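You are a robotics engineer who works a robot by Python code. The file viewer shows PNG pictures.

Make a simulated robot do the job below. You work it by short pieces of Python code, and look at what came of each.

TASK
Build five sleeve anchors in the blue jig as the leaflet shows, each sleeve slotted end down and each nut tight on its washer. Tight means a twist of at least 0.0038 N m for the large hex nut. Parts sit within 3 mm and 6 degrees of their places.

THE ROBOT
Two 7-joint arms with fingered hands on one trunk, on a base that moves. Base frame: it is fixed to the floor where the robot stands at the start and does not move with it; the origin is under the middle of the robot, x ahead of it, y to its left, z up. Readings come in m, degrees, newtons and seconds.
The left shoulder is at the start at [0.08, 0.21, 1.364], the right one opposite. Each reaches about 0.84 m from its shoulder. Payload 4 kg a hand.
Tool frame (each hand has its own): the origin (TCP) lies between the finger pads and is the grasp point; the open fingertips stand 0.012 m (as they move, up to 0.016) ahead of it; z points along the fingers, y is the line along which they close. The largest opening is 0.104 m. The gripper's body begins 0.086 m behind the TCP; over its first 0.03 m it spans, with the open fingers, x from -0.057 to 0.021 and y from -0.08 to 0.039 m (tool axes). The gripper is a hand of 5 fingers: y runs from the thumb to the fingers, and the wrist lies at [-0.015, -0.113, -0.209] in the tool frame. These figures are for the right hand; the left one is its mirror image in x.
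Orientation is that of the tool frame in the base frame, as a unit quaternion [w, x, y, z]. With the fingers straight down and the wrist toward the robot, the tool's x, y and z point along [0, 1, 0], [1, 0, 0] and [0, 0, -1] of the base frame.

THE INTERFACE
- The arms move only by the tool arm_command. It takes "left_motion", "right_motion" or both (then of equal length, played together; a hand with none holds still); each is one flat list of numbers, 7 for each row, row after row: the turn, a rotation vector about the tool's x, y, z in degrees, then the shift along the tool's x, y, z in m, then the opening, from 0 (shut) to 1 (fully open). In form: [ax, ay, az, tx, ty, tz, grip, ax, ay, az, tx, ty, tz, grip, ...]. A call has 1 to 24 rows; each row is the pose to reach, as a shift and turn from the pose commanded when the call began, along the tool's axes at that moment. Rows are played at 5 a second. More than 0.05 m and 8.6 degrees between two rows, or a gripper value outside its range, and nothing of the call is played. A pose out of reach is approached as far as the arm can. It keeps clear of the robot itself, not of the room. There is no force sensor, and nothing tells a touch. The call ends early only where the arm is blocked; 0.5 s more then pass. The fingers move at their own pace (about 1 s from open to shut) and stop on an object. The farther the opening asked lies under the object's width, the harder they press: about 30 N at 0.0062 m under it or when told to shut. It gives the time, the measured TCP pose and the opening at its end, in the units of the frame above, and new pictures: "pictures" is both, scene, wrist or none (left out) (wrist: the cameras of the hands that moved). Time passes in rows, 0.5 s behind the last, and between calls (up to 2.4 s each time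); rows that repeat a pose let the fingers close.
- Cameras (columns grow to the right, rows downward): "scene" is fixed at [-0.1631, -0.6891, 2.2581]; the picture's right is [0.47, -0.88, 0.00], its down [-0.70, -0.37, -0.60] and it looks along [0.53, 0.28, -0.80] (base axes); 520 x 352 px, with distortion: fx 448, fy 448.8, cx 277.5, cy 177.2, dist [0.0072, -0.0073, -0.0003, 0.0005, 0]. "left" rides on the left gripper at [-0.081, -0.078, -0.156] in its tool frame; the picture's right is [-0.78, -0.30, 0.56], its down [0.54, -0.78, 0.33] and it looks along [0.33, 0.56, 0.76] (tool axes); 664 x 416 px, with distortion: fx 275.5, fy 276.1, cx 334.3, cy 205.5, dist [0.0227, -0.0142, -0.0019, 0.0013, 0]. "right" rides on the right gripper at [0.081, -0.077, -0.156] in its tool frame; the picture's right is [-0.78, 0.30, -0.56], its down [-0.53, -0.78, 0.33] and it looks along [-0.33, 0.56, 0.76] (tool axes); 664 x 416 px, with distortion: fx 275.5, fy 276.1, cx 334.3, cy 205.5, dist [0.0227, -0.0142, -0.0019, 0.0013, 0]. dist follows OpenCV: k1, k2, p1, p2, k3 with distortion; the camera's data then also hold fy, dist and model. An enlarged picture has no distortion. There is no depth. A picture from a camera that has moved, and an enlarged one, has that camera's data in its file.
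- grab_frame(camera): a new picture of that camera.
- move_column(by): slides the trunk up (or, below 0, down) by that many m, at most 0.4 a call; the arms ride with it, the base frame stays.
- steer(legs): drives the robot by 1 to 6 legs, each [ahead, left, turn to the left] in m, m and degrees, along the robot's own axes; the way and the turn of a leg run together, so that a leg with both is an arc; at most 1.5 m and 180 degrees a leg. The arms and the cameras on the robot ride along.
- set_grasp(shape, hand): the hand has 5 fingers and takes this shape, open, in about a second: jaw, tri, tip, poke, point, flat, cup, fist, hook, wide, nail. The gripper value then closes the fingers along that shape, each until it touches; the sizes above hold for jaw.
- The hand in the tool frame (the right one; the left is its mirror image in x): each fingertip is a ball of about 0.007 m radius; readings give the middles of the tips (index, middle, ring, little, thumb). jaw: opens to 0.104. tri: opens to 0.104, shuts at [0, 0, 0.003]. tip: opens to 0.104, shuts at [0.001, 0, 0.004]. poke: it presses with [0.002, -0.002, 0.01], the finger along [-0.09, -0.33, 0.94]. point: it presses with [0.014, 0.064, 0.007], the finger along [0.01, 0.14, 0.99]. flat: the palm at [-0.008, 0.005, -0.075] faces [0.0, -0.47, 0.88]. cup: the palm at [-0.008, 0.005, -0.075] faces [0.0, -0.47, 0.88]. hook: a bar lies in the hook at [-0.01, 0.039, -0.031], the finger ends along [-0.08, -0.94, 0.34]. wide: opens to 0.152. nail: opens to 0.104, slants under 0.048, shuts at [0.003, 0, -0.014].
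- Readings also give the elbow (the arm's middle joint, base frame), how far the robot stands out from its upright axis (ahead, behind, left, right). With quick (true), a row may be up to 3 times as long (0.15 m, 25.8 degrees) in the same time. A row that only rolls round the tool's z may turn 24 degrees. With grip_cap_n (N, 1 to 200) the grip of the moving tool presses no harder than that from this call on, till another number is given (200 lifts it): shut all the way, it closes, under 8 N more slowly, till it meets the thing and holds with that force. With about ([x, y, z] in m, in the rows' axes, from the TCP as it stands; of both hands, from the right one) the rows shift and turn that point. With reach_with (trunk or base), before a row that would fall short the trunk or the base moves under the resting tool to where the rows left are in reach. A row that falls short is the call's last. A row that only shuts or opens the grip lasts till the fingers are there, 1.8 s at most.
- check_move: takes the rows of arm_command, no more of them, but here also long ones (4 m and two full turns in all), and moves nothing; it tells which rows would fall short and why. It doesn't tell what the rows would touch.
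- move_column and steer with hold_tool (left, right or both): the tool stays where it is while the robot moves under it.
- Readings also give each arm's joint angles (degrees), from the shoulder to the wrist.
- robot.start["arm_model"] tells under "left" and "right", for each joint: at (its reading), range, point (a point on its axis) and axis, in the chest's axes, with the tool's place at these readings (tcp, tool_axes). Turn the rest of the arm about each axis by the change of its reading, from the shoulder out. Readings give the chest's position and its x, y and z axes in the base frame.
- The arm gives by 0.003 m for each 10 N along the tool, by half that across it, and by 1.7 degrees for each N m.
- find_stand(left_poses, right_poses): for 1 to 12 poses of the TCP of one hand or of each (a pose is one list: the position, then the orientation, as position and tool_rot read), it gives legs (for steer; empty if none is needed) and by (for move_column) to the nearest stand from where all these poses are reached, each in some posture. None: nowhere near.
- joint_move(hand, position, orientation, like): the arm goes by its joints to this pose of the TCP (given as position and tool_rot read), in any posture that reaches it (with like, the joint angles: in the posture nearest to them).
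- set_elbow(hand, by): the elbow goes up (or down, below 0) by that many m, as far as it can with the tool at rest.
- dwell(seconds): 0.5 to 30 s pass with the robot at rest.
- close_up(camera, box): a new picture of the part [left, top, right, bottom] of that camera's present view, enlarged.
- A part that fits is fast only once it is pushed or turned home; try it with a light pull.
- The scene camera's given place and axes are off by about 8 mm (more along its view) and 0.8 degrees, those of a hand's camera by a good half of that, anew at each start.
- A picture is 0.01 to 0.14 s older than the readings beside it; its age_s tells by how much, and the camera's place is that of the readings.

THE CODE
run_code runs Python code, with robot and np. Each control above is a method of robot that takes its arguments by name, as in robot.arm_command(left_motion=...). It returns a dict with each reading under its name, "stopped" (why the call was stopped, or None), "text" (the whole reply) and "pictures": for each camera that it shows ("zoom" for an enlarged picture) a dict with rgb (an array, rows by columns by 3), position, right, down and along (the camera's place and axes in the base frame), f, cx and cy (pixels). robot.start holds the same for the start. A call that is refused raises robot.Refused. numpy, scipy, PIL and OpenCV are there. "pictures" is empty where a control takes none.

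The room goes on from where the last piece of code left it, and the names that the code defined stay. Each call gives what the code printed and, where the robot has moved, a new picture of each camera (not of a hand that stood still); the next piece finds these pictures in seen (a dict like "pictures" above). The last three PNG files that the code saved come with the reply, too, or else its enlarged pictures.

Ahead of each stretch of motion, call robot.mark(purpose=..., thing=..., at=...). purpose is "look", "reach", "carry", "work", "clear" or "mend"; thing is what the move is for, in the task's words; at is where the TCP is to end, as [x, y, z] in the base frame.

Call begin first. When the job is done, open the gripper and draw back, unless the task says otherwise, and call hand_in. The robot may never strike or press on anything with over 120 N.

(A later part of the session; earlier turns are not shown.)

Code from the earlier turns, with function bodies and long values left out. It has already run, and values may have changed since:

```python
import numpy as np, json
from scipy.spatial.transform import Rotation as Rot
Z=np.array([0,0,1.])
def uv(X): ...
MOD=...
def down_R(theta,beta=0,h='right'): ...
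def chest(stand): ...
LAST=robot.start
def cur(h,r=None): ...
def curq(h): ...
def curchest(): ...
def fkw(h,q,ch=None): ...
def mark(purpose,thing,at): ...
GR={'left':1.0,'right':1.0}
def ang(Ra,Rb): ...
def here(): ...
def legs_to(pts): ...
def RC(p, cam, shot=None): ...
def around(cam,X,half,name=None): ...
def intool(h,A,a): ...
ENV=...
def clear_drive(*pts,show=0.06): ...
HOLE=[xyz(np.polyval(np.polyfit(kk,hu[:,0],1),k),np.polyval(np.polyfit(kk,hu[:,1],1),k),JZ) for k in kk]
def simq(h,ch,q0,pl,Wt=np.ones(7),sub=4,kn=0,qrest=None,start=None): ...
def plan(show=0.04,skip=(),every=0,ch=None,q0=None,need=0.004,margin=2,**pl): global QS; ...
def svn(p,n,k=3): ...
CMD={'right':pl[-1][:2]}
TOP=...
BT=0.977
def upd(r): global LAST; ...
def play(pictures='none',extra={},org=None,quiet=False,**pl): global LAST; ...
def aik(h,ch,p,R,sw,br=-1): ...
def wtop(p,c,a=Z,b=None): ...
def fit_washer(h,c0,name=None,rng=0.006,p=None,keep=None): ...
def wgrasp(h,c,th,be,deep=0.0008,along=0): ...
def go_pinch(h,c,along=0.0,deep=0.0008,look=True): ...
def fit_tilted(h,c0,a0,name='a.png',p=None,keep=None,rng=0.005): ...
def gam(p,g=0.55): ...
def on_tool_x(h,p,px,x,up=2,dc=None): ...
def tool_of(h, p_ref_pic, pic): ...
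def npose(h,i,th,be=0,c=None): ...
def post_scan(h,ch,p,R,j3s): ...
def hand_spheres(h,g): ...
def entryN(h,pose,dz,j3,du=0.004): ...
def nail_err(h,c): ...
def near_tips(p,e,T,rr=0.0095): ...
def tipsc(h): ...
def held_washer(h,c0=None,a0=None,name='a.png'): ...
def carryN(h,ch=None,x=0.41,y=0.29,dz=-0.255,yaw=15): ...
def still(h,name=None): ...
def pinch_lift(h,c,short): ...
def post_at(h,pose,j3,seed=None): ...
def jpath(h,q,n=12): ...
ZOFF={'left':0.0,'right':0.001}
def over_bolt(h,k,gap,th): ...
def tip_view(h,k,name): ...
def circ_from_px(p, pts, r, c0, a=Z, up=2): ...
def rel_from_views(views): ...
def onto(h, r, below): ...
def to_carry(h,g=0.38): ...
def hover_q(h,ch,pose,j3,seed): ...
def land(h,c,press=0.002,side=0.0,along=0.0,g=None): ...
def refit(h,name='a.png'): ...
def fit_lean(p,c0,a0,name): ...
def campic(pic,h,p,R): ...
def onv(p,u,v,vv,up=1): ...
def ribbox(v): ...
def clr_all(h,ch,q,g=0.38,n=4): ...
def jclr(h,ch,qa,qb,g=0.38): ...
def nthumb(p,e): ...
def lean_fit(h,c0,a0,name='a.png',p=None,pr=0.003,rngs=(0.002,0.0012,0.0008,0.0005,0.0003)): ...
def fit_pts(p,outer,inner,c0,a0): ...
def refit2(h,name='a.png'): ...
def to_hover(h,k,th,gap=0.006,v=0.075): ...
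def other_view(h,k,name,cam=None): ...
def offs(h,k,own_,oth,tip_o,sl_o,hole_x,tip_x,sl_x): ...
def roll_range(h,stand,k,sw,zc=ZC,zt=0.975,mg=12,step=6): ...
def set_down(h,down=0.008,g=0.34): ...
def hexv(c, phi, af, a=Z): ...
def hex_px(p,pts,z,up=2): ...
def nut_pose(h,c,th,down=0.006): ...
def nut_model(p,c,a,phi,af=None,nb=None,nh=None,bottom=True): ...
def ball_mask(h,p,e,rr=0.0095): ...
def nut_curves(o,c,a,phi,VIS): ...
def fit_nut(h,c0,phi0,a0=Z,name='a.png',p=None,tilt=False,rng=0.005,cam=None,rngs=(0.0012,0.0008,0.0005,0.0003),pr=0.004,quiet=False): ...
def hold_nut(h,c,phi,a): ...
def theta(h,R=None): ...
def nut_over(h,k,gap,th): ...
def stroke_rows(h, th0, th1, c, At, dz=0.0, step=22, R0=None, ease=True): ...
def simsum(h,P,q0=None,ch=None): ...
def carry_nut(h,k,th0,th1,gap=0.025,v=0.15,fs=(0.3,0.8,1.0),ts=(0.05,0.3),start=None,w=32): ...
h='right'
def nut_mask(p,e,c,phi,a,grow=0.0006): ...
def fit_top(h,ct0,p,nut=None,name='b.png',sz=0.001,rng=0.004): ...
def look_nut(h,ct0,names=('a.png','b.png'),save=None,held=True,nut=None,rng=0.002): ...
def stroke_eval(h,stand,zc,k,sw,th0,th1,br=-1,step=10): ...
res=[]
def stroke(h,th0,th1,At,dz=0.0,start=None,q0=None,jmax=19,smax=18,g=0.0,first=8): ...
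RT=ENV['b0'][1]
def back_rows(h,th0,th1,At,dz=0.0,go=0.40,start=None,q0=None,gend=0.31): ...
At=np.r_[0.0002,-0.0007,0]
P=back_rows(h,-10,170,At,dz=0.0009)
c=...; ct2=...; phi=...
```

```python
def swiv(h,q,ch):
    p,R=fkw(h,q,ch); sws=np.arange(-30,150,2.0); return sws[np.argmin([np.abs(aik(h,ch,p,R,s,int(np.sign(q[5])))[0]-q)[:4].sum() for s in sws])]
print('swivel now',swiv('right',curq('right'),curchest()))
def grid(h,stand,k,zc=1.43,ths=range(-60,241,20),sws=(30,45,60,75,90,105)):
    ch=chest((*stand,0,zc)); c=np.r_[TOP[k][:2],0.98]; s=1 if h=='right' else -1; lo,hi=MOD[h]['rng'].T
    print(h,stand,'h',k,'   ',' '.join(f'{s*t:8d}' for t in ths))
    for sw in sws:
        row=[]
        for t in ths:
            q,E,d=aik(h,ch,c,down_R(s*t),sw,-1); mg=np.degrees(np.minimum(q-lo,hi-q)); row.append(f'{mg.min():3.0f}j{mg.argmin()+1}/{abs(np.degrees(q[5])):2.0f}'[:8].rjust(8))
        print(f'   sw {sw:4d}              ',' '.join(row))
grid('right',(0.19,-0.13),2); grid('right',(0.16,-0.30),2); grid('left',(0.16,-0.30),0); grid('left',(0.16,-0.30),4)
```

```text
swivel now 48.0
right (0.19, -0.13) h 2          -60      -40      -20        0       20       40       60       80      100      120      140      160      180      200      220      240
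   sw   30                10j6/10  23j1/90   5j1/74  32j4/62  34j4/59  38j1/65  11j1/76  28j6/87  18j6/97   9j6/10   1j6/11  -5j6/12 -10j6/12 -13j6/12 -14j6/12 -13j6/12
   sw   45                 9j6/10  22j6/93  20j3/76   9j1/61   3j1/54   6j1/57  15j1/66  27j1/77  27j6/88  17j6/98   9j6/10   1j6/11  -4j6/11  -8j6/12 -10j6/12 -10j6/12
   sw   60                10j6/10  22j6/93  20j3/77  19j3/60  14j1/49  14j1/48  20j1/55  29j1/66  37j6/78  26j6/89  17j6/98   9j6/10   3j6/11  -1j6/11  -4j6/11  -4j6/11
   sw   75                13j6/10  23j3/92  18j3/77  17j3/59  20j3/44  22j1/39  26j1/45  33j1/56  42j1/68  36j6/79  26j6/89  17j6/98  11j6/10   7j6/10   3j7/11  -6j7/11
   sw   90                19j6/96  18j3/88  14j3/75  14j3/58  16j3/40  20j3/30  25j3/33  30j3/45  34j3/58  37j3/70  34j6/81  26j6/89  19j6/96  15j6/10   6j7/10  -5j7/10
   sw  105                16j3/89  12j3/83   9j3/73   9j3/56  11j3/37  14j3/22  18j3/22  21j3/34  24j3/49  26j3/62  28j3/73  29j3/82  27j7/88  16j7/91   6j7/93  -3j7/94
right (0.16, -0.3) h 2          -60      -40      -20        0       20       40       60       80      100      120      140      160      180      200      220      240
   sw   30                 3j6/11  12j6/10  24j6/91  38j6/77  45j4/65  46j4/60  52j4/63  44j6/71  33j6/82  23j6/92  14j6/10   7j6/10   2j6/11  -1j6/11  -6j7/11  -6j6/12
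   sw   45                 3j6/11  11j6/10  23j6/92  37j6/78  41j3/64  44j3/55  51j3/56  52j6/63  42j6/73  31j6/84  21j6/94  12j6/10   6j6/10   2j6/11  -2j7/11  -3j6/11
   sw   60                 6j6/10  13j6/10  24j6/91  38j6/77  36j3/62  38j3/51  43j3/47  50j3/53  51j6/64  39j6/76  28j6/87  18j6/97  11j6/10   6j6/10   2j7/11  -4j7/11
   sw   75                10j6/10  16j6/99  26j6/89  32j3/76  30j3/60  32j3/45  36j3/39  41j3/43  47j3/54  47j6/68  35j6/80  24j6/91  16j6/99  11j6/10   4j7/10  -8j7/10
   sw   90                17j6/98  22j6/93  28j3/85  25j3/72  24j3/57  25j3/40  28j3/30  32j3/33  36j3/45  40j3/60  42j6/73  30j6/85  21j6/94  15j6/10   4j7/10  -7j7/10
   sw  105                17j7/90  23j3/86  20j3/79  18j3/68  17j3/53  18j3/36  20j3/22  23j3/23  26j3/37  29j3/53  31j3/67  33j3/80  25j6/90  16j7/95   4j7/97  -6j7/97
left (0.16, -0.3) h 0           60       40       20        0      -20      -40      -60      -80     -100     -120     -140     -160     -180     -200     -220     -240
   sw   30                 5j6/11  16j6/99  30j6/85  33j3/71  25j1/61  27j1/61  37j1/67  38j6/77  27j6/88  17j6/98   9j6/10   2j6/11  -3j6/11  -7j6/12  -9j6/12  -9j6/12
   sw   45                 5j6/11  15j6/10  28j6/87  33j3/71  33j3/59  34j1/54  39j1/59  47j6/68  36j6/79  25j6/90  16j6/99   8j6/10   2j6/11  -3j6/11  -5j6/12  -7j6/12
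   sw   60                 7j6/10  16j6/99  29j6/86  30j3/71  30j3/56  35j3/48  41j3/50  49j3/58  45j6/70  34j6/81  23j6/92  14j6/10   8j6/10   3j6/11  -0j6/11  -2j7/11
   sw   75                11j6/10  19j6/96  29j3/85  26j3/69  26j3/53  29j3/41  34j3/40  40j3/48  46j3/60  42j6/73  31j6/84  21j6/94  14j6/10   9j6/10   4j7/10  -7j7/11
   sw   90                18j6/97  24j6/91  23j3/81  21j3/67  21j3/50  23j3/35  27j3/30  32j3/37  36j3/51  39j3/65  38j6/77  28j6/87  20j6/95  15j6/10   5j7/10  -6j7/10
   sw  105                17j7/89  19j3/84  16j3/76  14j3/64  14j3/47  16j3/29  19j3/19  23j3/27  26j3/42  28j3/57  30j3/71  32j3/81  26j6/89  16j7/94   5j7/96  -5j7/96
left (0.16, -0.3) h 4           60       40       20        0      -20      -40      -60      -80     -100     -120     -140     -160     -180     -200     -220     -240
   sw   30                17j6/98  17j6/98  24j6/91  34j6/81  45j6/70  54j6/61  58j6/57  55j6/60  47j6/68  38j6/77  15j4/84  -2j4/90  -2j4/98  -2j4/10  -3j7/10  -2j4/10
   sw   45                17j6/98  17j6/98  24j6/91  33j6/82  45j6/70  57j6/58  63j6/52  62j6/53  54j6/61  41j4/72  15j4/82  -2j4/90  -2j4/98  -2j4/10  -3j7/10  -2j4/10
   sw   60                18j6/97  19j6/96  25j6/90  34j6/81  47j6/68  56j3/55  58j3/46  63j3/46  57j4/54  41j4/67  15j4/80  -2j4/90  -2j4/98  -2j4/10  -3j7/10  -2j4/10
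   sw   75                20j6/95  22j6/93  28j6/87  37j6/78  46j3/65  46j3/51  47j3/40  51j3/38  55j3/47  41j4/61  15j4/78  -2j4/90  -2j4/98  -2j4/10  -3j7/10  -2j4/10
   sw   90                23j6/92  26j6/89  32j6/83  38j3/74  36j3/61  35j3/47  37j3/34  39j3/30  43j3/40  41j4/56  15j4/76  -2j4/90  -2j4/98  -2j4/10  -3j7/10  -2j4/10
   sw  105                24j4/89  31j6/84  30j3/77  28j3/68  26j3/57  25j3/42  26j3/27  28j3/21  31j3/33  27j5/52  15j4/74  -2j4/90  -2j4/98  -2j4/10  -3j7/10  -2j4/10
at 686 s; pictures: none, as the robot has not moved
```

```python
def sim_hold(h,stand,q0=None,n=20):
    q=curq(h) if q0 is None else q0; pose=fkw(h,q,curchest()); (u0,v0,z0),ps,_=here()
    for t in np.linspace(0,1,n+1)[1:]:
        ch=chest((u0+t*(stand[0]-u0),v0+t*(stand[1]-v0),ps,z0)); q=simq(h,ch,q,[(*pose,0)],sub=1)[-1]
    return q,ch
def ev(h,ch,q,c,th0,th1,step=10):
    P=stroke_rows(h,th0,th1,c,np.zeros(3),step=step,ease=False); Q=np.vstack([q,simq(h,ch,q,P,sub=2)])
    lo,hi=MOD[h]['rng'].T; mg=np.degrees(np.minimum(Q-lo,hi-Q)); j=np.unravel_index(mg.argmin(),mg.shape)
    print('   ',th0,'->',th1,'margin',mg.min().round(0),'j',j[1]+1,'rate',(np.degrees(np.abs(np.diff(Q,axis=0)).max())/step).round(2),'j6',np.degrees(np.abs(Q[:,5]).min()).round(0),np.degrees(Q[0]).round(0),np.degrees(Q[-1]).round(0),'sw',swiv(h,Q[0],ch),swiv(h,Q[-1],ch)); return Q[-1]
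for st in ((0.16,-0.30),(0.19,-0.30),(0.19,-0.34),(0.16,-0.26)):
    q,ch=sim_hold('right',st); print(st)
    q2=ev('right',ch,q,cur('right')[0],-10,170)
    for k_,t0 in ((0,20),(1,20),(3,30),(4,40)):
        for sw in (30,):
            c_=np.r_[TOP[k_][:2],0.98]; q=aik('left',ch,c_,down_R(t0),sw,-1)[0]; print('  left',k_,end=''); ev('left',ch,q,c_,t0,t0-180)
```

```text
(0.16, -0.3)
    -10 -> 170 margin 1.0 j 4 rate 11.1 j6 61.0 [  81.  -16. -106.   92.  -38.  -66.   38.] [ 106.  -11.  130.    3. -162.  -76. -171.] sw -12.0 -30.0
  left 0    20 -> -160 margin 18.0 j 3 rate 3.6 j6 15.0 [  57.   23. -105.  104.  -12.  -85.   71.] [  14.   69. -108.   46.  116.  -86. -132.] sw 34.0 96.0
  left 1    20 -> -160 margin 25.0 j 6 rate 2.42 j6 24.0 [ 31.  23. -89.  97. -13. -90.  78.] [   4.   67. -102.   40.  115.  -86. -129.] sw 30.0 92.0
  left 3    30 -> -150 margin 17.0 j 6 rate 1.47 j6 51.0 [-21.  33. -53.  72. -11. -98.  97.] [ -17.   61.  -70.   22.   96.  -86. -118.] sw 26.0 64.0
  left 4    40 -> -140 margin 7.0 j 4 rate 1.54 j6 51.0 [-42.  45. -40.  47.  -8. -98. 109.] [ -29.   63.  -56.    9.   89.  -81. -113.] sw 28.0 52.0
(0.19, -0.3)
    -10 -> 170 margin 2.0 j 1 rate 7.87 j6 50.0 [  77.   -5. -116.   96.  -33.  -74.   50.] [   3.   67. -102.   47.  111.  -88. -129.] sw 4.0 90.0
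  left 0    20 -> -160 margin 9.0 j 3 rate 5.87 j6 7.0 [  65.   24. -117.  108.  -14.  -87.   75.] [  18.   70. -113.   56.  118.  -81. -128.] sw 38.0 100.0
  left 1    20 -> -160 margin 11.0 j 3 rate 5.04 j6 8.0 [  38.   23. -100.  102.  -14.  -93.   82.] [   9.   68. -108.   51.  118.  -81. -124.] sw 30.0 94.0
  left 3    30 -> -150 margin 13.0 j 6 rate 1.51 j6 48.0 [ -20.   31.  -58.   76.  -11. -102.  100.] [ -11.   59.  -78.   36.   99.  -83. -110.] sw 26.0 68.0
  left 4    40 -> -140 margin 13.0 j 6 rate 1.47 j6 51.0 [ -41.   42.  -42.   53.   -7. -102.  111.] [ -21.   58.  -63.   28.   90.  -78. -102.] sw 28.0 54.0
(0.19, -0.34)
    -10 -> 170 margin 1.0 j 2 rate 21.56 j6 61.0 [  80.  -14. -117.   91.  -40.  -72.   49.] [  -5.   56.  -72.   40.   85.  -98. -127.] sw -10.0 60.0
  left 0    20 -> -160 margin 6.0 j 3 rate 5.95 j6 4.0 [  81.   25. -125.  111.  -13.  -82.   69.] [  24.   72. -116.   58.  118.  -81. -132.] sw 36.0 102.0
  left 1    20 -> -160 margin 1.0 j 3 rate 5.87 j6 2.0 [  56.   24. -111.  106.  -14.  -89.   78.] [   3.   84. -146.   55.  -22.   68.   39.] sw 40.0 140.0
  left 3    30 -> -150 margin 13.0 j 6 rate 1.8 j6 39.0 [  -6.   27.  -67.   85.  -12. -102.   97.] [  -1.   62.  -91.   44.  107.  -80. -111.] sw 24.0 78.0
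  left 4    40 -> -140 margin 10.0 j 6 rate 1.45 j6 51.0 [ -31.   36.  -49.   65.   -8. -105.  109.] [ -11.   56.  -72.   39.   94.  -78. -100.] sw 26.0 60.0
(0.16, -0.26)
    -10 -> 170 margin 1.0 j 1 rate 19.85 j6 62.0 [  75.   -9. -100.   97.  -31.  -67.   37.] [ 106.  123.  -28.  146. -163.  -96. -136.] sw 6.0 126.0
  left 0    20 -> -160 margin 22.0 j 3 rate 2.91 j6 19.0 [ 41.  23. -95. 100. -13. -88.  76.] [   8.   68. -105.   43.  116.  -86. -130.] sw 30.0 94.0
  left 1    20 -> -160 margin 23.0 j 6 rate 2.01 j6 35.0 [ 15.  25. -78.  92. -12. -92.  82.] [  -3.   64.  -94.   34.  110.  -88. -127.] sw 22.0 84.0
  left 3    30 -> -150 margin 1.0 j 4 rate 1.61 j6 51.0 [-32.  38. -46.  62. -10. -96.  99.] [ -31.   65.  -61.    3.   92.  -86. -124.] sw 28.0 58.0
  left 4    40 -> -140 margin 2.0 j 4 rate 1.9 j6 50.0 [-51.  53. -35.  29.  -7. -91. 111.] [ -35.   66.  -48.    4.   84.  -78. -113.] sw 28.0 46.0
at 686 s; pictures: none, as the robot has not moved
```

```python
def ev2(h,st,k,t0,sws=(0,10,20,30,40,50),span=180,zc=1.43):
    ch=chest((*st,0,zc)); c_=np.r_[TOP[k][:2],0.98]; s=1 if h=='right' else -1; out=[]; lo,hi=MOD[h]['rng'].T
    for sw in sws:
        q=aik(h,ch,c_,down_R(s*t0),sw,-1)[0]; P=stroke_rows(h,s*t0,s*(t0+span),c_,np.zeros(3),step=10,ease=False); Q=np.vstack([q,simq(h,ch,q,P,sub=1)])
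        mg=np.degrees(np.minimum(Q-lo,hi-Q)); j=np.unravel_index(mg.argmin(),mg.shape)
        out.append(f'sw{sw}: m{mg.min():.0f}j{j[1]+1} r{np.degrees(np.abs(np.diff(Q,axis=0)).max())/10:.1f}')
    print(h,st,'h',k,t0,' | '.join(out))
for st in ((0.16,-0.24),(0.16,-0.28),(0.16,-0.32),(0.17,-0.36),(0.14,-0.28)):
    for t0 in (-10,-30): ev2('right',st,2,t0)
for st in ((0.17,-0.36),(0.16,-0.32)):
    for k_ in (3,4):
        for t0 in (-10,-30): ev2('left',st,k_,t0)
for st in ((0.17,-0.19),(0.16,-0.24),(0.14,-0.28)):
    for k_ in (0,1):
        for t0 in (-10,-30): ev2('left',st,k_,t0)
```

```text
right (0.16, -0.24) h 2 -10 sw0: m1j6 r1.8 | sw10: m17j6 r1.6 | sw20: m23j6 r1.8 | sw30: m23j3 r2.8 | sw40: m15j3 r4.8 | sw50: m10j3 r7.4
right (0.16, -0.24) h 2 -30 sw0: m2j6 r1.8 | sw10: m26j6 r2.1 | sw20: m24j6 r2.4 | sw30: m17j3 r3.7 | sw40: m10j3 r7.3 | sw50: m7j3 r8.2
right (0.16, -0.28) h 2 -10 sw0: m2j6 r1.6 | sw10: m21j6 r1.5 | sw20: m24j6 r1.9 | sw30: m26j6 r2.5 | sw40: m13j3 r4.5 | sw50: m2j3 r8.0
right (0.16, -0.28) h 2 -30 sw0: m4j6 r1.6 | sw10: m16j6 r1.6 | sw20: m21j6 r1.5 | sw30: m19j6 r2.7 | sw40: m18j6 r5.9 | sw50: m1j3 r8.3
right (0.16, -0.32) h 2 -10 sw0: m5j6 r1.6 | sw10: m16j6 r1.5 | sw20: m21j6 r1.5 | sw30: m24j6 r2.2 | sw40: m22j3 r3.4 | sw50: m3j3 r10.3
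right (0.16, -0.32) h 2 -30 sw0: m8j6 r1.6 | sw10: m16j6 r1.6 | sw20: m19j6 r1.5 | sw30: m17j6 r2.0 | sw40: m16j6 r4.3 | sw50: m3j3 r7.5
right (0.17, -0.36) h 2 -10 sw0: m8j6 r1.6 | sw10: m15j6 r1.5 | sw20: m20j6 r1.4 | sw30: m24j6 r1.9 | sw40: m25j4 r2.7 | sw50: m19j3 r4.1
right (0.17, -0.36) h 2 -30 sw0: m11j6 r1.6 | sw10: m17j6 r1.5 | sw20: m17j6 r1.5 | sw30: m15j6 r1.7 | sw40: m14j6 r2.9 | sw50: m14j3 r5.7
right (0.14, -0.28) h 2 -10 sw0: m4j6 r1.6 | sw10: m16j6 r1.5 | sw20: m20j6 r1.6 | sw30: m22j6 r2.1 | sw40: m23j6 r3.0 | sw50: m17j3 r4.8
right (0.14, -0.28) h 2 -30 sw0: m7j6 r1.6 | sw10: m15j6 r1.6 | sw20: m23j6 r1.4 | sw30: m21j6 r2.1 | sw40: m20j6 r3.7 | sw50: m12j3 r6.5
left (0.17, -0.36) h 3 -10 sw0: m7j6 r1.6 | sw10: m15j6 r1.5 | sw20: m21j6 r1.3 | sw30: m24j6 r1.9 | sw40: m26j3 r2.9 | sw50: m16j3 r5.2
left (0.17, -0.36) h 3 -30 sw0: m10j6 r1.6 | sw10: m16j6 r1.5 | sw20: m17j6 r1.5 | sw30: m16j6 r1.8 | sw40: m15j6 r3.2 | sw50: m12j3 r6.8
left (0.17, -0.36) h 4 -10 sw0: m4j4 r1.5 | sw10: m4j4 r1.5 | sw20: m4j4 r1.4 | sw30: m4j4 r1.5 | sw40: m4j4 r2.0 | sw50: m4j4 r2.8
left (0.17, -0.36) h 4 -30 sw0: m18j6 r1.5 | sw10: m20j6 r1.5 | sw20: m17j6 r1.5 | sw30: m16j6 r1.5 | sw40: m15j6 r2.0 | sw50: m15j6 r3.0
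left (0.16, -0.32) h 3 -10 sw0: m5j4 r1.5 | sw10: m5j4 r1.5 | sw20: m5j4 r1.4 | sw30: m5j4 r1.6 | sw40: m5j4 r2.1 | sw50: m5j4 r3.1
left (0.16, -0.32) h 3 -30 sw0: m17j6 r1.5 | sw10: m20j6 r1.5 | sw20: m18j6 r1.5 | sw30: m17j6 r1.5 | sw40: m16j6 r2.1 | sw50: m16j6 r3.4
left (0.16, -0.32) h 4 -10 sw0: m4j4 r1.5 | sw10: m4j4 r1.5 | sw20: m4j4 r1.4 | sw30: m4j4 r1.5 | sw40: m4j4 r1.8 | sw50: m4j4 r2.3
left (0.16, -0.32) h 4 -30 sw0: m4j4 r1.5 | sw10: m4j4 r1.5 | sw20: m4j4 r1.5 | sw30: m4j4 r1.5 | sw40: m4j4 r1.8 | sw50: m4j4 r2.3
left (0.17, -0.19) h 0 -10 sw0: m5j6 r1.6 | sw10: m16j6 r1.5 | sw20: m22j6 r1.5 | sw30: m25j6 r2.1 | sw40: m22j3 r3.5 | sw50: m11j3 r7.2
left (0.17, -0.19) h 0 -30 sw0: m8j6 r1.6 | sw10: m16j6 r1.6 | sw20: m18j6 r1.5 | sw30: m16j6 r2.0 | sw40: m15j6 r3.9 | sw50: m8j3 r9.2
left (0.17, -0.19) h 1 -10 sw0: m11j4 r1.5 | sw10: m11j4 r1.5 | sw20: m11j4 r1.4 | sw30: m11j4 r1.6 | sw40: m11j4 r2.1 | sw50: m11j4 r3.1
left (0.17, -0.19) h 1 -30 sw0: m16j6 r1.5 | sw10: m20j6 r1.5 | sw20: m17j6 r1.5 | sw30: m16j6 r1.5 | sw40: m15j6 r2.1 | sw50: m15j6 r3.5
left (0.16, -0.24) h 0 -10 sw0: m1j6 r1.6 | sw10: m20j6 r1.4 | sw20: m23j6 r1.8 | sw30: m25j6 r2.4 | sw40: m14j3 r4.1 | sw50: m1j3 r8.8
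left (0.16, -0.24) h 0 -30 sw0: m4j6 r1.6 | sw10: m16j6 r1.6 | sw20: m21j6 r1.4 | sw30: m19j6 r2.6 | sw40: m9j3 r6.1 | sw50: m2j3 r8.5
left (0.16, -0.24) h 1 -10 sw0: m9j6 r1.6 | sw10: m15j6 r1.5 | sw20: m20j6 r1.3 | sw30: m22j4 r1.9 | sw40: m22j4 r2.7 | sw50: m15j3 r5.2
left (0.16, -0.24) h 1 -30 sw0: m11j6 r1.6 | sw10: m17j6 r1.5 | sw20: m19j6 r1.5 | sw30: m17j6 r1.7 | sw40: m16j6 r2.9 | sw50: m2j5 r8.9
left (0.14, -0.28) h 0 -10 sw0: m2j6 r1.6 | sw10: m18j6 r1.4 | sw20: m20j6 r1.7 | sw30: m22j6 r2.3 | sw40: m20j3 r3.5 | sw50: m2j5 r9.2
left (0.14, -0.28) h 0 -30 sw0: m4j6 r1.6 | sw10: m16j6 r1.6 | sw20: m25j6 r1.5 | sw30: m23j6 r2.6 | sw40: m8j3 r7.6 | sw50: m5j3 r8.2
left (0.14, -0.28) h 1 -10 sw0: m8j6 r1.6 | sw10: m14j6 r1.5 | sw20: m18j6 r1.4 | sw30: m20j4 r1.9 | sw40: m20j4 r2.5 | sw50: m17j3 r4.4
left (0.14, -0.28) h 1 -30 sw0: m10j6 r1.6 | sw10: m16j6 r1.5 | sw20: m22j6 r1.5 | sw30: m20j6 r1.8 | sw40: m19j6 r2.7 | sw50: m4j3 r8.9
at 686 s; pictures: none, as the robot has not moved
```

```python
p,R=CMD[h]; mark('work','hex nut',p)
r=play(right=[(p,R,0.5)],org=CMD,extra=dict(grip_cap_n=8))
c,phi,a,ct2,pz=look_nut(h,ct2,save='z0.png',rng=0.003,held=False,nut=(c,phi,Z),names=(None,None)); print('nut in tool',(intool(h,c,a)[0]*1000).round(1))
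clear_drive((0.16,-0.25,0)); print(legs_to([(0.16,-0.25,0)]))
```

```text
right at [ 0.597  -0.3221  0.9847] off mm [1.6 1.  1.8] raw off [ 0.2 -0.7  2.4] deg 0.45 w 0.052 q [91.0, 32.8, -125.3, 108.7, -4.0, -64.9, 55.8] elbow [ 0.247 -0.511  1.182]
nut top [ 0.5985 -0.3235  0.9904] phi -8.8 tilt [-1.4 -0.2] ['111/135'] in tool [-1.1  1.7 -5.7] [-0.5 -0.9]
tip [ 0.5972 -0.3221  0.9805] washer off [-0.  0.  0.] ['37/114'] sd [0.6  0.64 0.38 0.6  0.6 ]
tip - nut bottom [-1.7  1.3  4.1]  gap to washer 7.2  flat offset 1.2
nut in tool [-1.1  1.7 -5.7]
drive clearance: [('right hand b4', -2), ('right hand b3', 0), ('right hand w4', 10), ('right hand w3', 10), ('right hand w2', 14), ('right hand b2', 14), ('right hand w1', 37), ('right hand b1', 44)]
[[-0.030038849864129632, -0.12097609362517754, -0.16120727194835807]]
at 688 s; pictures: scene, right, z0.png
```

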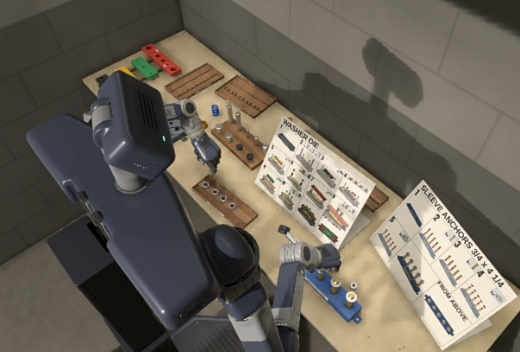

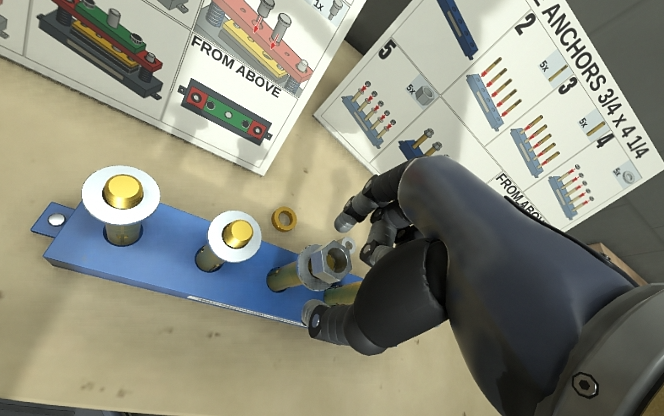

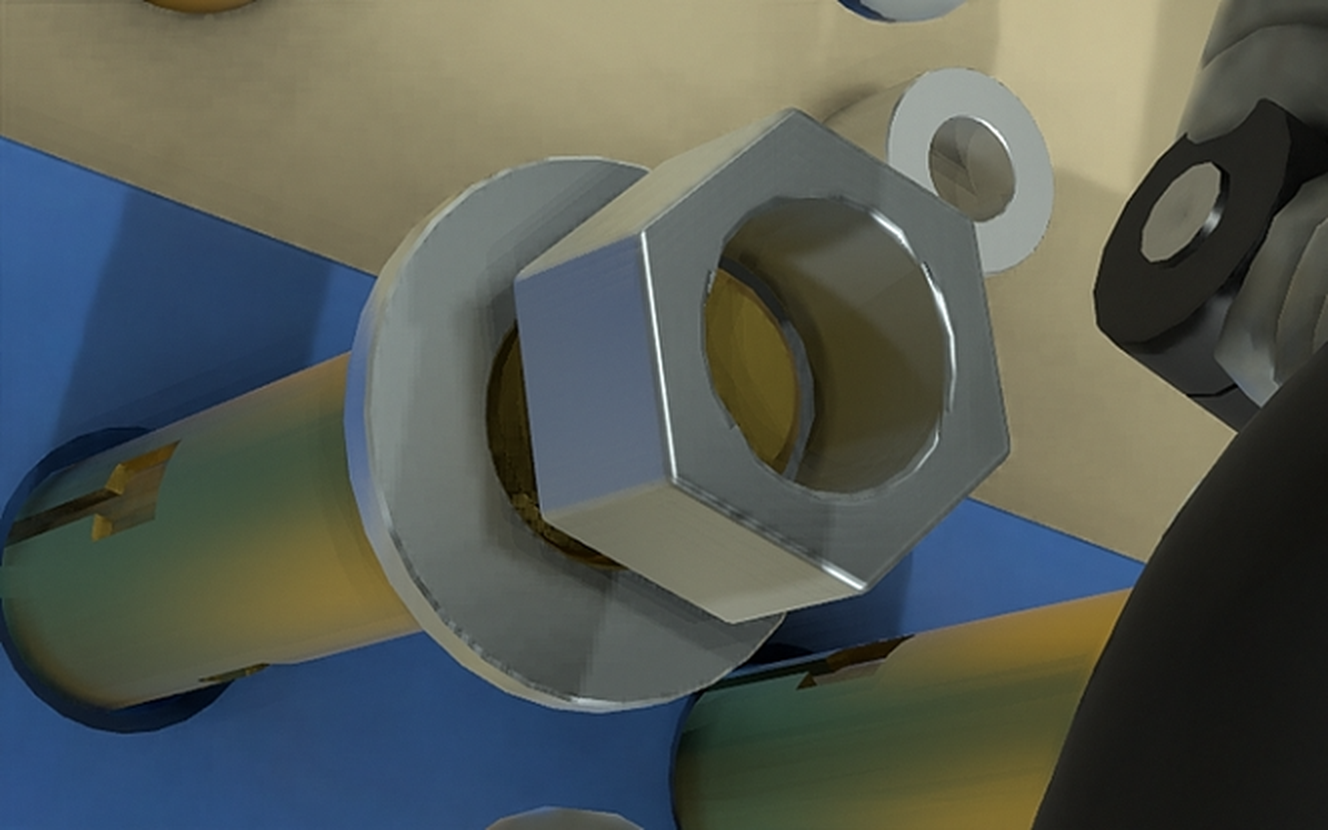

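```python
pb=cur(h)
r=upd(robot.steer(legs=legs_to([(0.16,-0.25,0)]),hold_tool='right')); print(here(),LAST['time_s'])
print('tool moved',(uv(cur(h)[0]-pb[0])*1000).round(1),ang(cur(h)[1],pb[1]),r['right_joint angles'],'sw',swiv(h,curq(h),curchest()),'left',uv(cur('left')[0]))
c,phi,a,ct2,pz=look_nut(h,ct2,save='z0.png',rng=0.005,held=False,nut=(c,phi,Z),names=(None,None)); print('nut in tool',(intool(h,c,a)[0]*1000).round(1))
```

```text
(array([ 0.1603, -0.2504,  1.4285]), np.float64(0.0633175230171306), [0.0648, -0.288, -19.5]) 691.1
tool moved [ 0.8 -0.2 -1. ] 0.25012193455774107 [73.1, -8.5, -96.5, 97.0, -29.3, -66.7, 35.3] sw 10.0 left [0.5408 0.1189 0.9588]
nut top [ 0.5996 -0.324   0.99  ] phi -8.7 tilt [-1.4 -0.2] ['108/135'] in tool [-1.4  2.  -6.2] [-0.6 -1.1]
tip [ 0.5982 -0.3224  0.9803] washer off [-0.  0.  0.] ['35/114'] sd [0.6  0.64 0.37 0.6  0.6 ]
tip - nut bottom [-1.7  1.5  4.3]  gap to washer 7.0  flat offset 1.2
nut in tool [-1.4  2.  -6.2]
at 691 s; pictures: scene, left, z0.png
```

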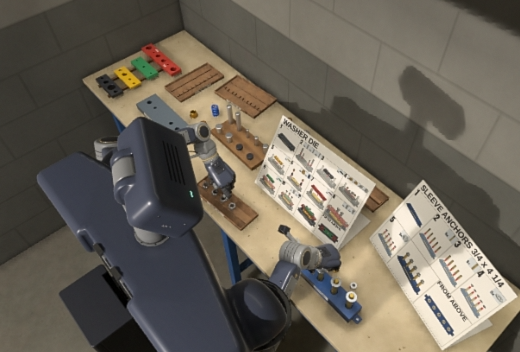

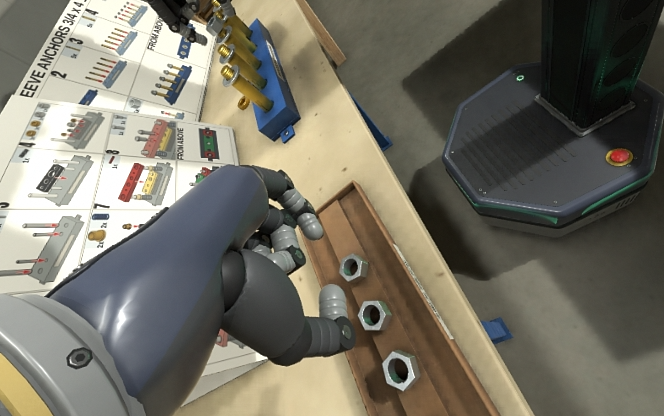

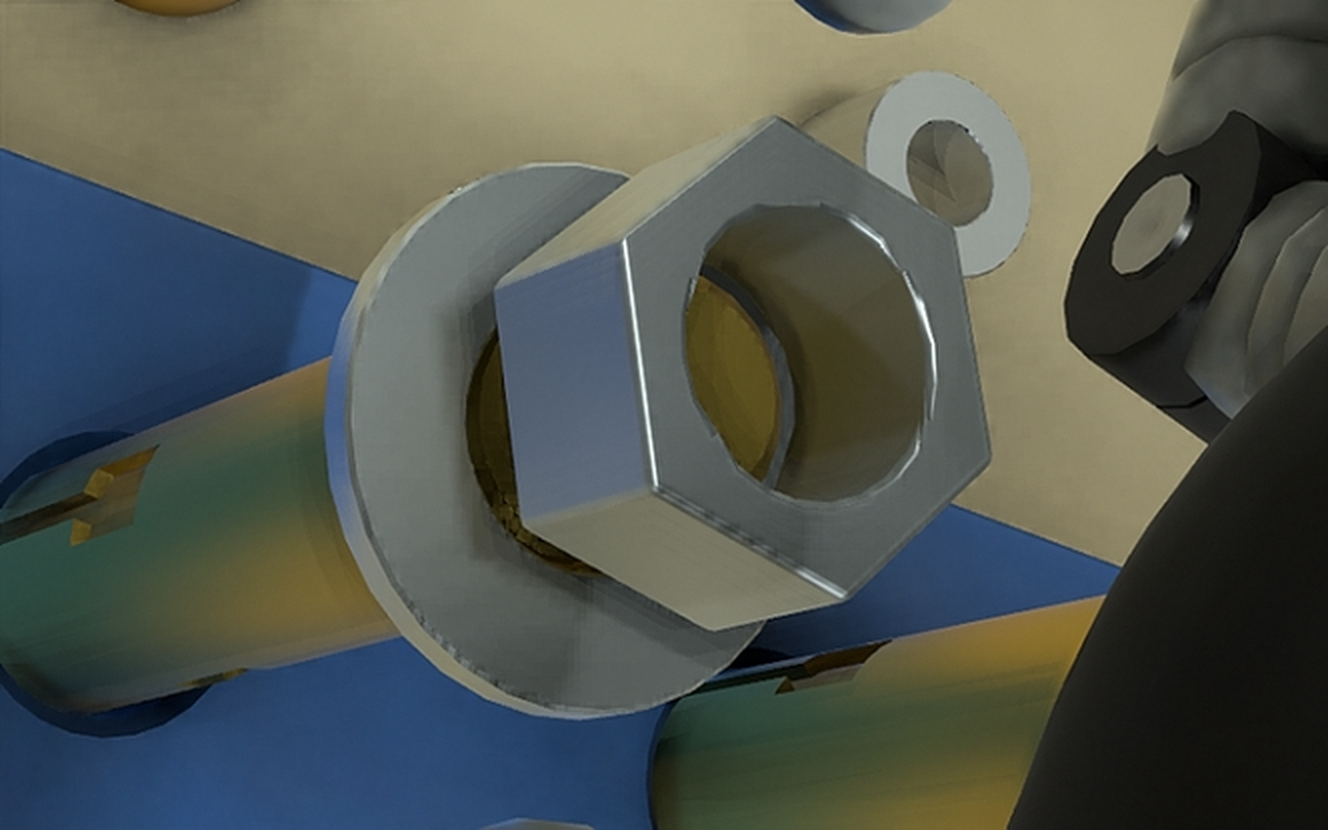

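```python
AT={'right':np.array([0.0002,-0.0007,-0.0050]),'left':np.array([0.0002,-0.0007,-0.0015])}
def back_rows(h,th0,th1,shift=np.zeros(3),go=0.40,start=None,q0=None,gend=0.32,opened=False,jmax=24):
    p,R=(start or CMD[h])[:2]
    B=stroke(h,th0,th1,np.r_[AT[h][:2],0],start=(p,R),q0=q0,jmax=jmax,smax=23.5,g=go,first=14); n=len(B)
    B=[(b[0]+shift*min(1,(i+1)/3),b[1],b[2]) for i,b in enumerate(B)]
    B[-1]=(*B[-1][:2],gend)
    return ([] if opened else [(p,R,go)])+B
def recentre(h,c):
    p,R=cur(h); return c-(p+R@AT[h])
CMD[h]=(cur(h)[0],CMD[h][1])
sh=recentre(h,c); print(uv(sh)*1000)
P=back_rows(h,-10,170,sh,opened=True)
print([round(theta(h,x[1])) for x in P])
ok=plan(right=P,skip=('b2','w2'),every=1)
```

```text
[ 2.3715 -1.9877  1.2438]
[7, 27, 46, 66, 86, 108, 131, 153, 170]
right 9 rows; end q [   8.   61.  -85.   42.   93.  -98. -136.] miss 0.0 limit margin 17.0 (j6 row 8) max step 23.0
[[  70.    2.  -95.   99.  -10.  -64.   21.]
 [  66.   15.  -94.   98.   13.  -60.    3.]
 [  60.   27.  -92.   94.   36.  -57.  -16.]
 [  53.   36.  -90.   87.   58.  -57.  -38.]
 [  45.   43.  -86.   79.   75.  -63.  -61.]
 [  35.   49.  -83.   68.   87.  -73.  -83.]
 [  24.   54.  -82.   57.   93.  -84. -103.]
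 [  14.   58.  -83.   47.   94.  -93. -122.]
 [   8.   61.  -85.   42.   93.  -98. -136.]]
clearance: [('right hand b1', 15, 4), ('right hand w1', 16, 4), ('right hand b3', 17, 4), ('right hand w3', 17, 4)]
9 rows: every row is in reach
at 691 s; pictures: scene
```

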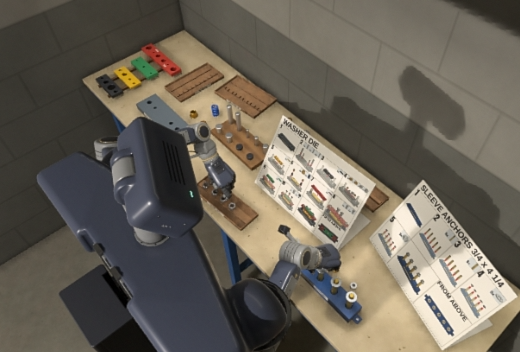

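```python
mark('work','hex nut',P[-1][0]); t0=LAST['time_s']; r=play(right=P,org=CMD); print(LAST['time_s']-t0)
c,phi,a,ct2,pz=look_nut(h,np.r_[c[:2],0.978],save='z0.png',rng=0.004,held=False,nut=(c,phi,Z),names=(None,None)); print('nut in tool',(intool(h,c,a)[0]*1000).round(1))
pl_=RC(around('left',[c,c-0.03*Z],0.03),'left'); svn(pl_,'z1.png',2)
```

```text
right at [ 0.5974 -0.324   0.9848] off mm [-1.5 -0.4 -0.3] raw off [-2.7  1.1 -0.2] deg 0.3 w 0.0319 q [8.7, 60.1, -84.5, 43.8, 91.4, -98.0, -134.6] elbow [ 0.49  -0.519  1.277]
2.2999999999999545
nut top [ 0.5967 -0.323   0.9903] phi -9.5 tilt [-0.6  0.1] ['96/135'] in tool [-0.9  0.9 -5.5] [0.1 0.3]
tip [ 0.5962 -0.323   0.9781] washer off [0. 0. 0.] ['29/114'] sd [0.62 0.71 0.75 0.6  0.6 ]
tip - nut bottom [-0.6  0.1  1.8]  gap to washer 9.5  flat offset 0.5
nut in tool [-0.9  0.9 -5.5]
at 693 s; pictures: scene, right, z0.png, z1.png
```

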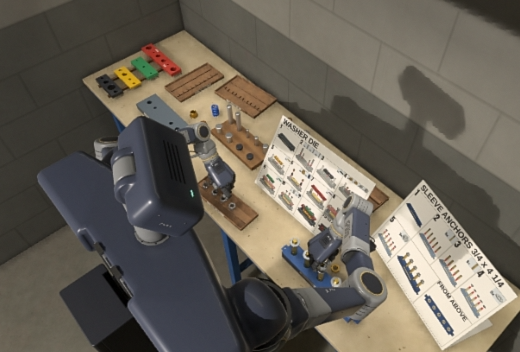

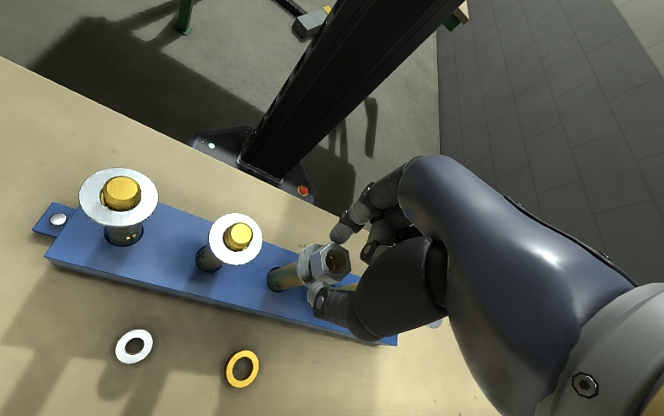

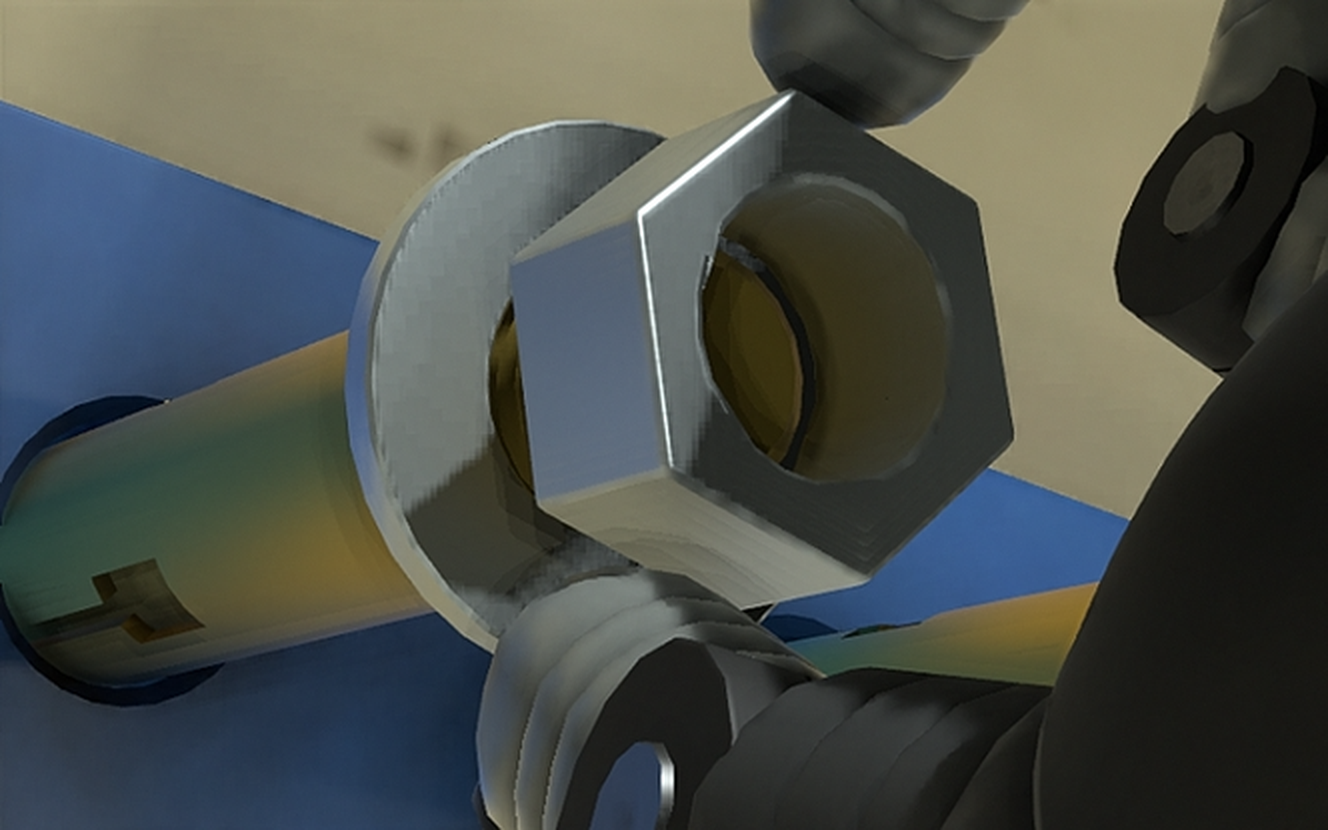

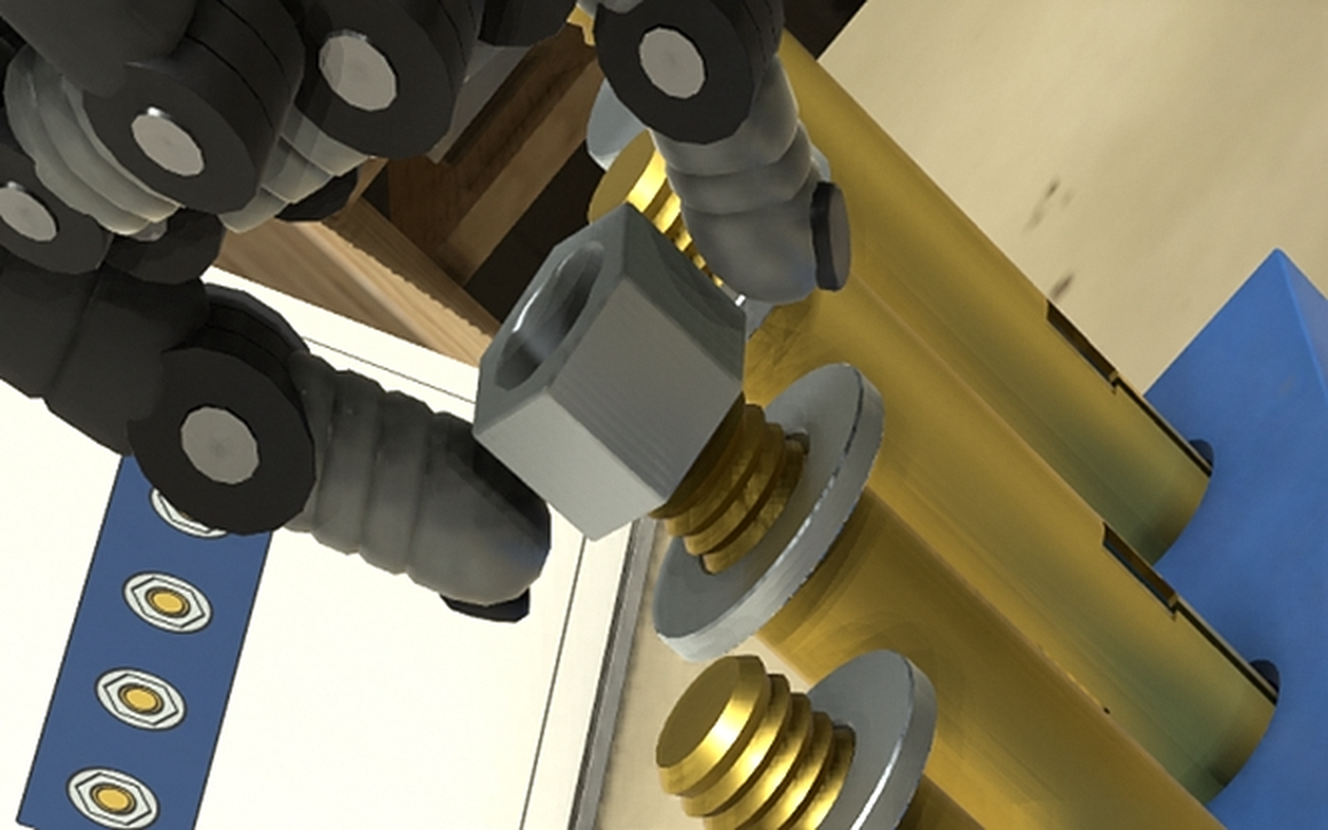

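```python
AT['right']=np.array([0.0002,-0.0007,-0.0036]); AX={'right':np.array([0.00075,-0.0016,0]),'left':np.array([0.0002,-0.0007,0])}
PITCH=0.0023
def back_rows(h,th0,th1,shift=np.zeros(3),go=0.40,start=None,q0=None,gend=0.32,opened=False,jmax=24):
    p,R=(start or CMD[h])[:2]
    B=stroke(h,th0,th1,AX[h],start=(p,R),q0=q0,jmax=jmax,smax=23.5,g=go,first=14)
    B=[(b[0]+shift*min(1,(i+1)/3),b[1],b[2]) for i,b in enumerate(B)]
    B[-1]=(*B[-1][:2],gend)
    return ([] if opened else [(p,R,go)])+B
def fwd_rows(h,th0,th1,press=0.0003,shift=None,start=None,q0=None,shut=True):
    p,R=(start or CMD[h])[:2]; pre=[]
    if shift is not None: p=p+shift; pre=[(p,R,GR[h])]
    if shut: pre+=[(p,R,0.0)]
    return pre+stroke(h,th0,th1,AX[h],dz=-press-PITCH*(th0-th1)/360,start=(p,R),q0=q0,jmax=22,smax=20,first=12)
def qplan(h,P,skip):
    import io,contextlib
    s=io.StringIO()
    with contextlib.redirect_stdout(s): ok=plan(**{h:P},skip=skip)
    if not ok: print(s.getvalue())
    return ok
def cyc(h,k,thA,thB,shift=None,back=True,press=0.0003,cap=8):
    P=fwd_rows(h,thA,thB,press,shift)
    if back:
        q1=simq(h,curchest(),curq(h),P)[-1]; P=P+back_rows(h,thB,thA,press*Z,start=P[-1],q0=q1)
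    if not qplan(h,P,(f'b{k}',f'w{k}',f'n{k}')): return False
    t0=LAST['time_s']; r=play(**{h:P},org=CMD,extra=dict(grip_cap_n=cap)); print('   ',len(P),'rows',round(LAST['time_s']-t0,1),'s'); return not r.get('stopped')
sh=recentre(h,c); print(uv(sh)*1000)
mark('work','hex nut',CMD[h][0]-0.003*Z)
for i in range(3):
    if not cyc(h,2,170,-10,shift=sh if i==0 else None): break
    c,phi,a,ct2,pz=look_nut(h,np.r_[c[:2],0.978],save='z0.png',rng=0.003,held=False,nut=(c-0.00115*Z,phi,Z),names=(None,None)); print('nut in tool',(intool(h,c,a)[0]*1000).round(1))
    if np.linalg.norm(recentre(h,c))>0.003 or abs((phi-theta(h)+30)%60-30)>10: print('check'); break
pl_=RC(around('left',[c,c-0.03*Z],0.03),'left'); svn(pl_,'z1.png',2)
```

```text
[-1.3687  1.3274  1.9344]
right 22 rows; end q [   8.   60.  -83.   42.   91.  -99. -135.] miss 0.0 limit margin 16.0 (j6 row 21) max step 24.0
clearance: [('right hand b1', 15, 17), ('right hand w1', 16, 17), ('right hand b3', 19, 17), ('right hand w3', 19, 17)]
22 rows: right hand would fall short: row 12, 13, 14 (row 12: joint 7 at its end (1 is at the shoulder); short by 0.0 m and 126.0 degrees; another posture of the arm reaches the last pose; with reach_with the robot looks for a place from which the rows are in reach)
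NOT OK
at 693 s; pictures: scene, z1.png
```

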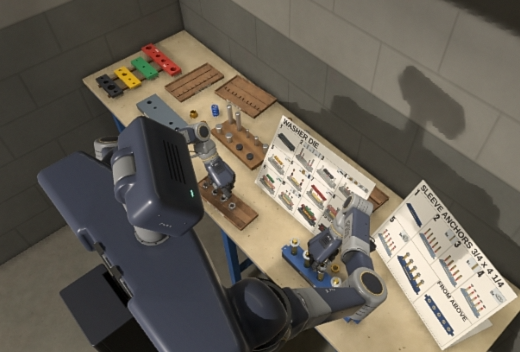

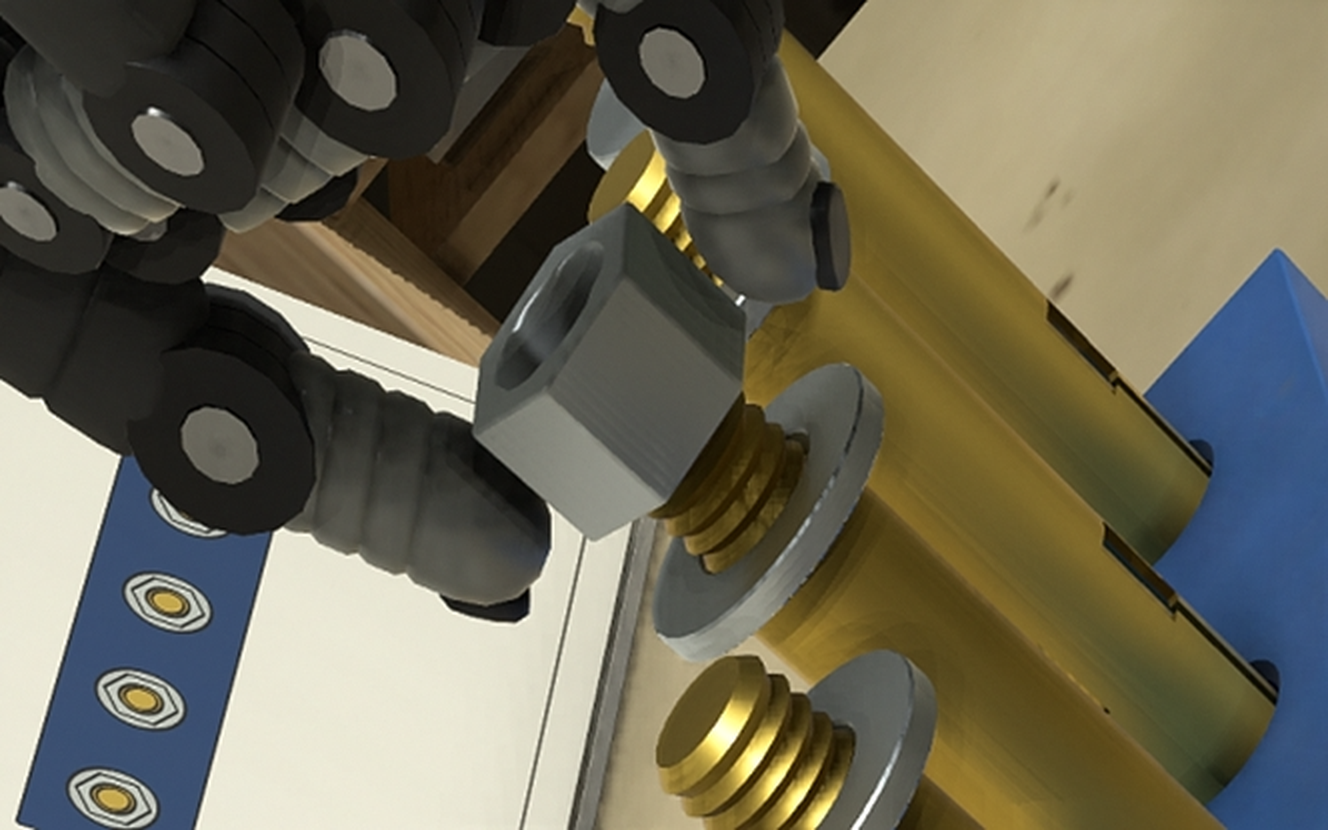

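```python
def rows_of(p0,R0,poses):
    out=[]; prev=np.zeros(3)
    for p,R,g in poses:
        rv=Rot.from_matrix(R0.T@R).as_rotvec(); n=np.linalg.norm(rv)
        if n>2.0:
            alt=rv*(1-2*np.pi/n)
            if np.linalg.norm(alt-prev)<np.linalg.norm(rv-prev): rv=alt
        prev=rv; out+=list(np.degrees(rv))+list(R0.T@(p-p0))+[g]
    return [float(x) for x in out]
def after(h,c,phi,drop=0.00115,save='z0.png'):
    c,phi,a,ct2,pz=look_nut(h,np.r_[c[:2],BT+ZOFF[h]],save=save,rng=0.003,held=False,nut=(c-drop*Z,phi,Z),names=(None,None)); return c,phi
for i in range(3):
    if not cyc(h,2,170,-10,shift=sh if i==0 else None): break
    c,phi=after(h,c,phi)
    if np.linalg.norm(recentre(h,c))>0.003 or abs((phi-theta(h)+30)%60-30)>10: print('check'); break
pl_=RC(around('left',[c,c-0.03*Z],0.03),'left'); svn(pl_,'z1.png',2)
```

```text
right at [ 0.5967 -0.3224  0.9854] off mm [-0.9 -0.  -0.5] raw off [-1.9  0.5 -0.6] deg 0.24 w 0.031 q [8.8, 62.1, -89.6, 44.1, 96.6, -96.3, -134.4] elbow [ 0.495 -0.522  1.29 ]
    22 rows 6.6 s
nut top [ 0.5981 -0.3223  0.9887] phi -10.5 tilt [-0.2  0.2] ['97/135'] in tool [-0.3 -1.4 -3.4] [0.1 0.3]
tip [ 0.5971 -0.3223  0.9776] washer off [-0.  0.  0.] ['20/114'] sd [0.63 0.77 0.96 0.6  0.6 ]
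tip - nut bottom [-1.   0.1  2.9]  gap to washer 8.4  flat offset -0.5
right at [ 0.5964 -0.3211  0.9839] off mm [-1.2  1.2 -0.7] raw off [-2.4 -0.3  0. ] deg 0.24 w 0.0346 q [7.5, 56.0, -73.8, 43.8, 81.2, -102.1, -134.7] elbow [ 0.48  -0.514  1.255]
    22 rows 6.8 s
nut top [ 0.5975 -0.3222  0.988 ] phi -9.5 tilt [-0.5  0.2] ['100/135'] in tool [ 0.8 -1.3 -4.1] [0.1 0.4]
tip [ 0.5964 -0.3217  0.977 ] washer off [ 0. -0.  0.] ['20/114'] sd [0.63 0.78 0.98 0.6  0.6 ]
tip - nut bottom [-1.2  0.5  3. ]  gap to washer 8.3  flat offset 0.5
right at [ 0.598  -0.3227  0.9828] off mm [ 0.4 -0.3 -0.7] raw off [-0.5 -0.6  0.2] deg 0.34 w 0.0351 q [7.5, 56.4, -74.8, 43.4, 82.0, -101.7, -135.0] elbow [ 0.48  -0.515  1.257]
    22 rows 6.3 s
nut top [ 0.5984 -0.3226  0.9861] phi -8.5 tilt [-0.5  0. ] ['103/135'] in tool [-0.1 -0.3 -3.3] [0.3 0.3]
tip [ 0.5974 -0.322   0.9763] washer off [-0. -0.  0.] ['21/114'] sd [0.63 0.79 0.97 0.6  0.6 ]
tip - nut bottom [-1.   0.6  4.2]  gap to washer 7.1  flat offset 1.4
at 713 s; pictures: scene, z0.png, z1.png
```

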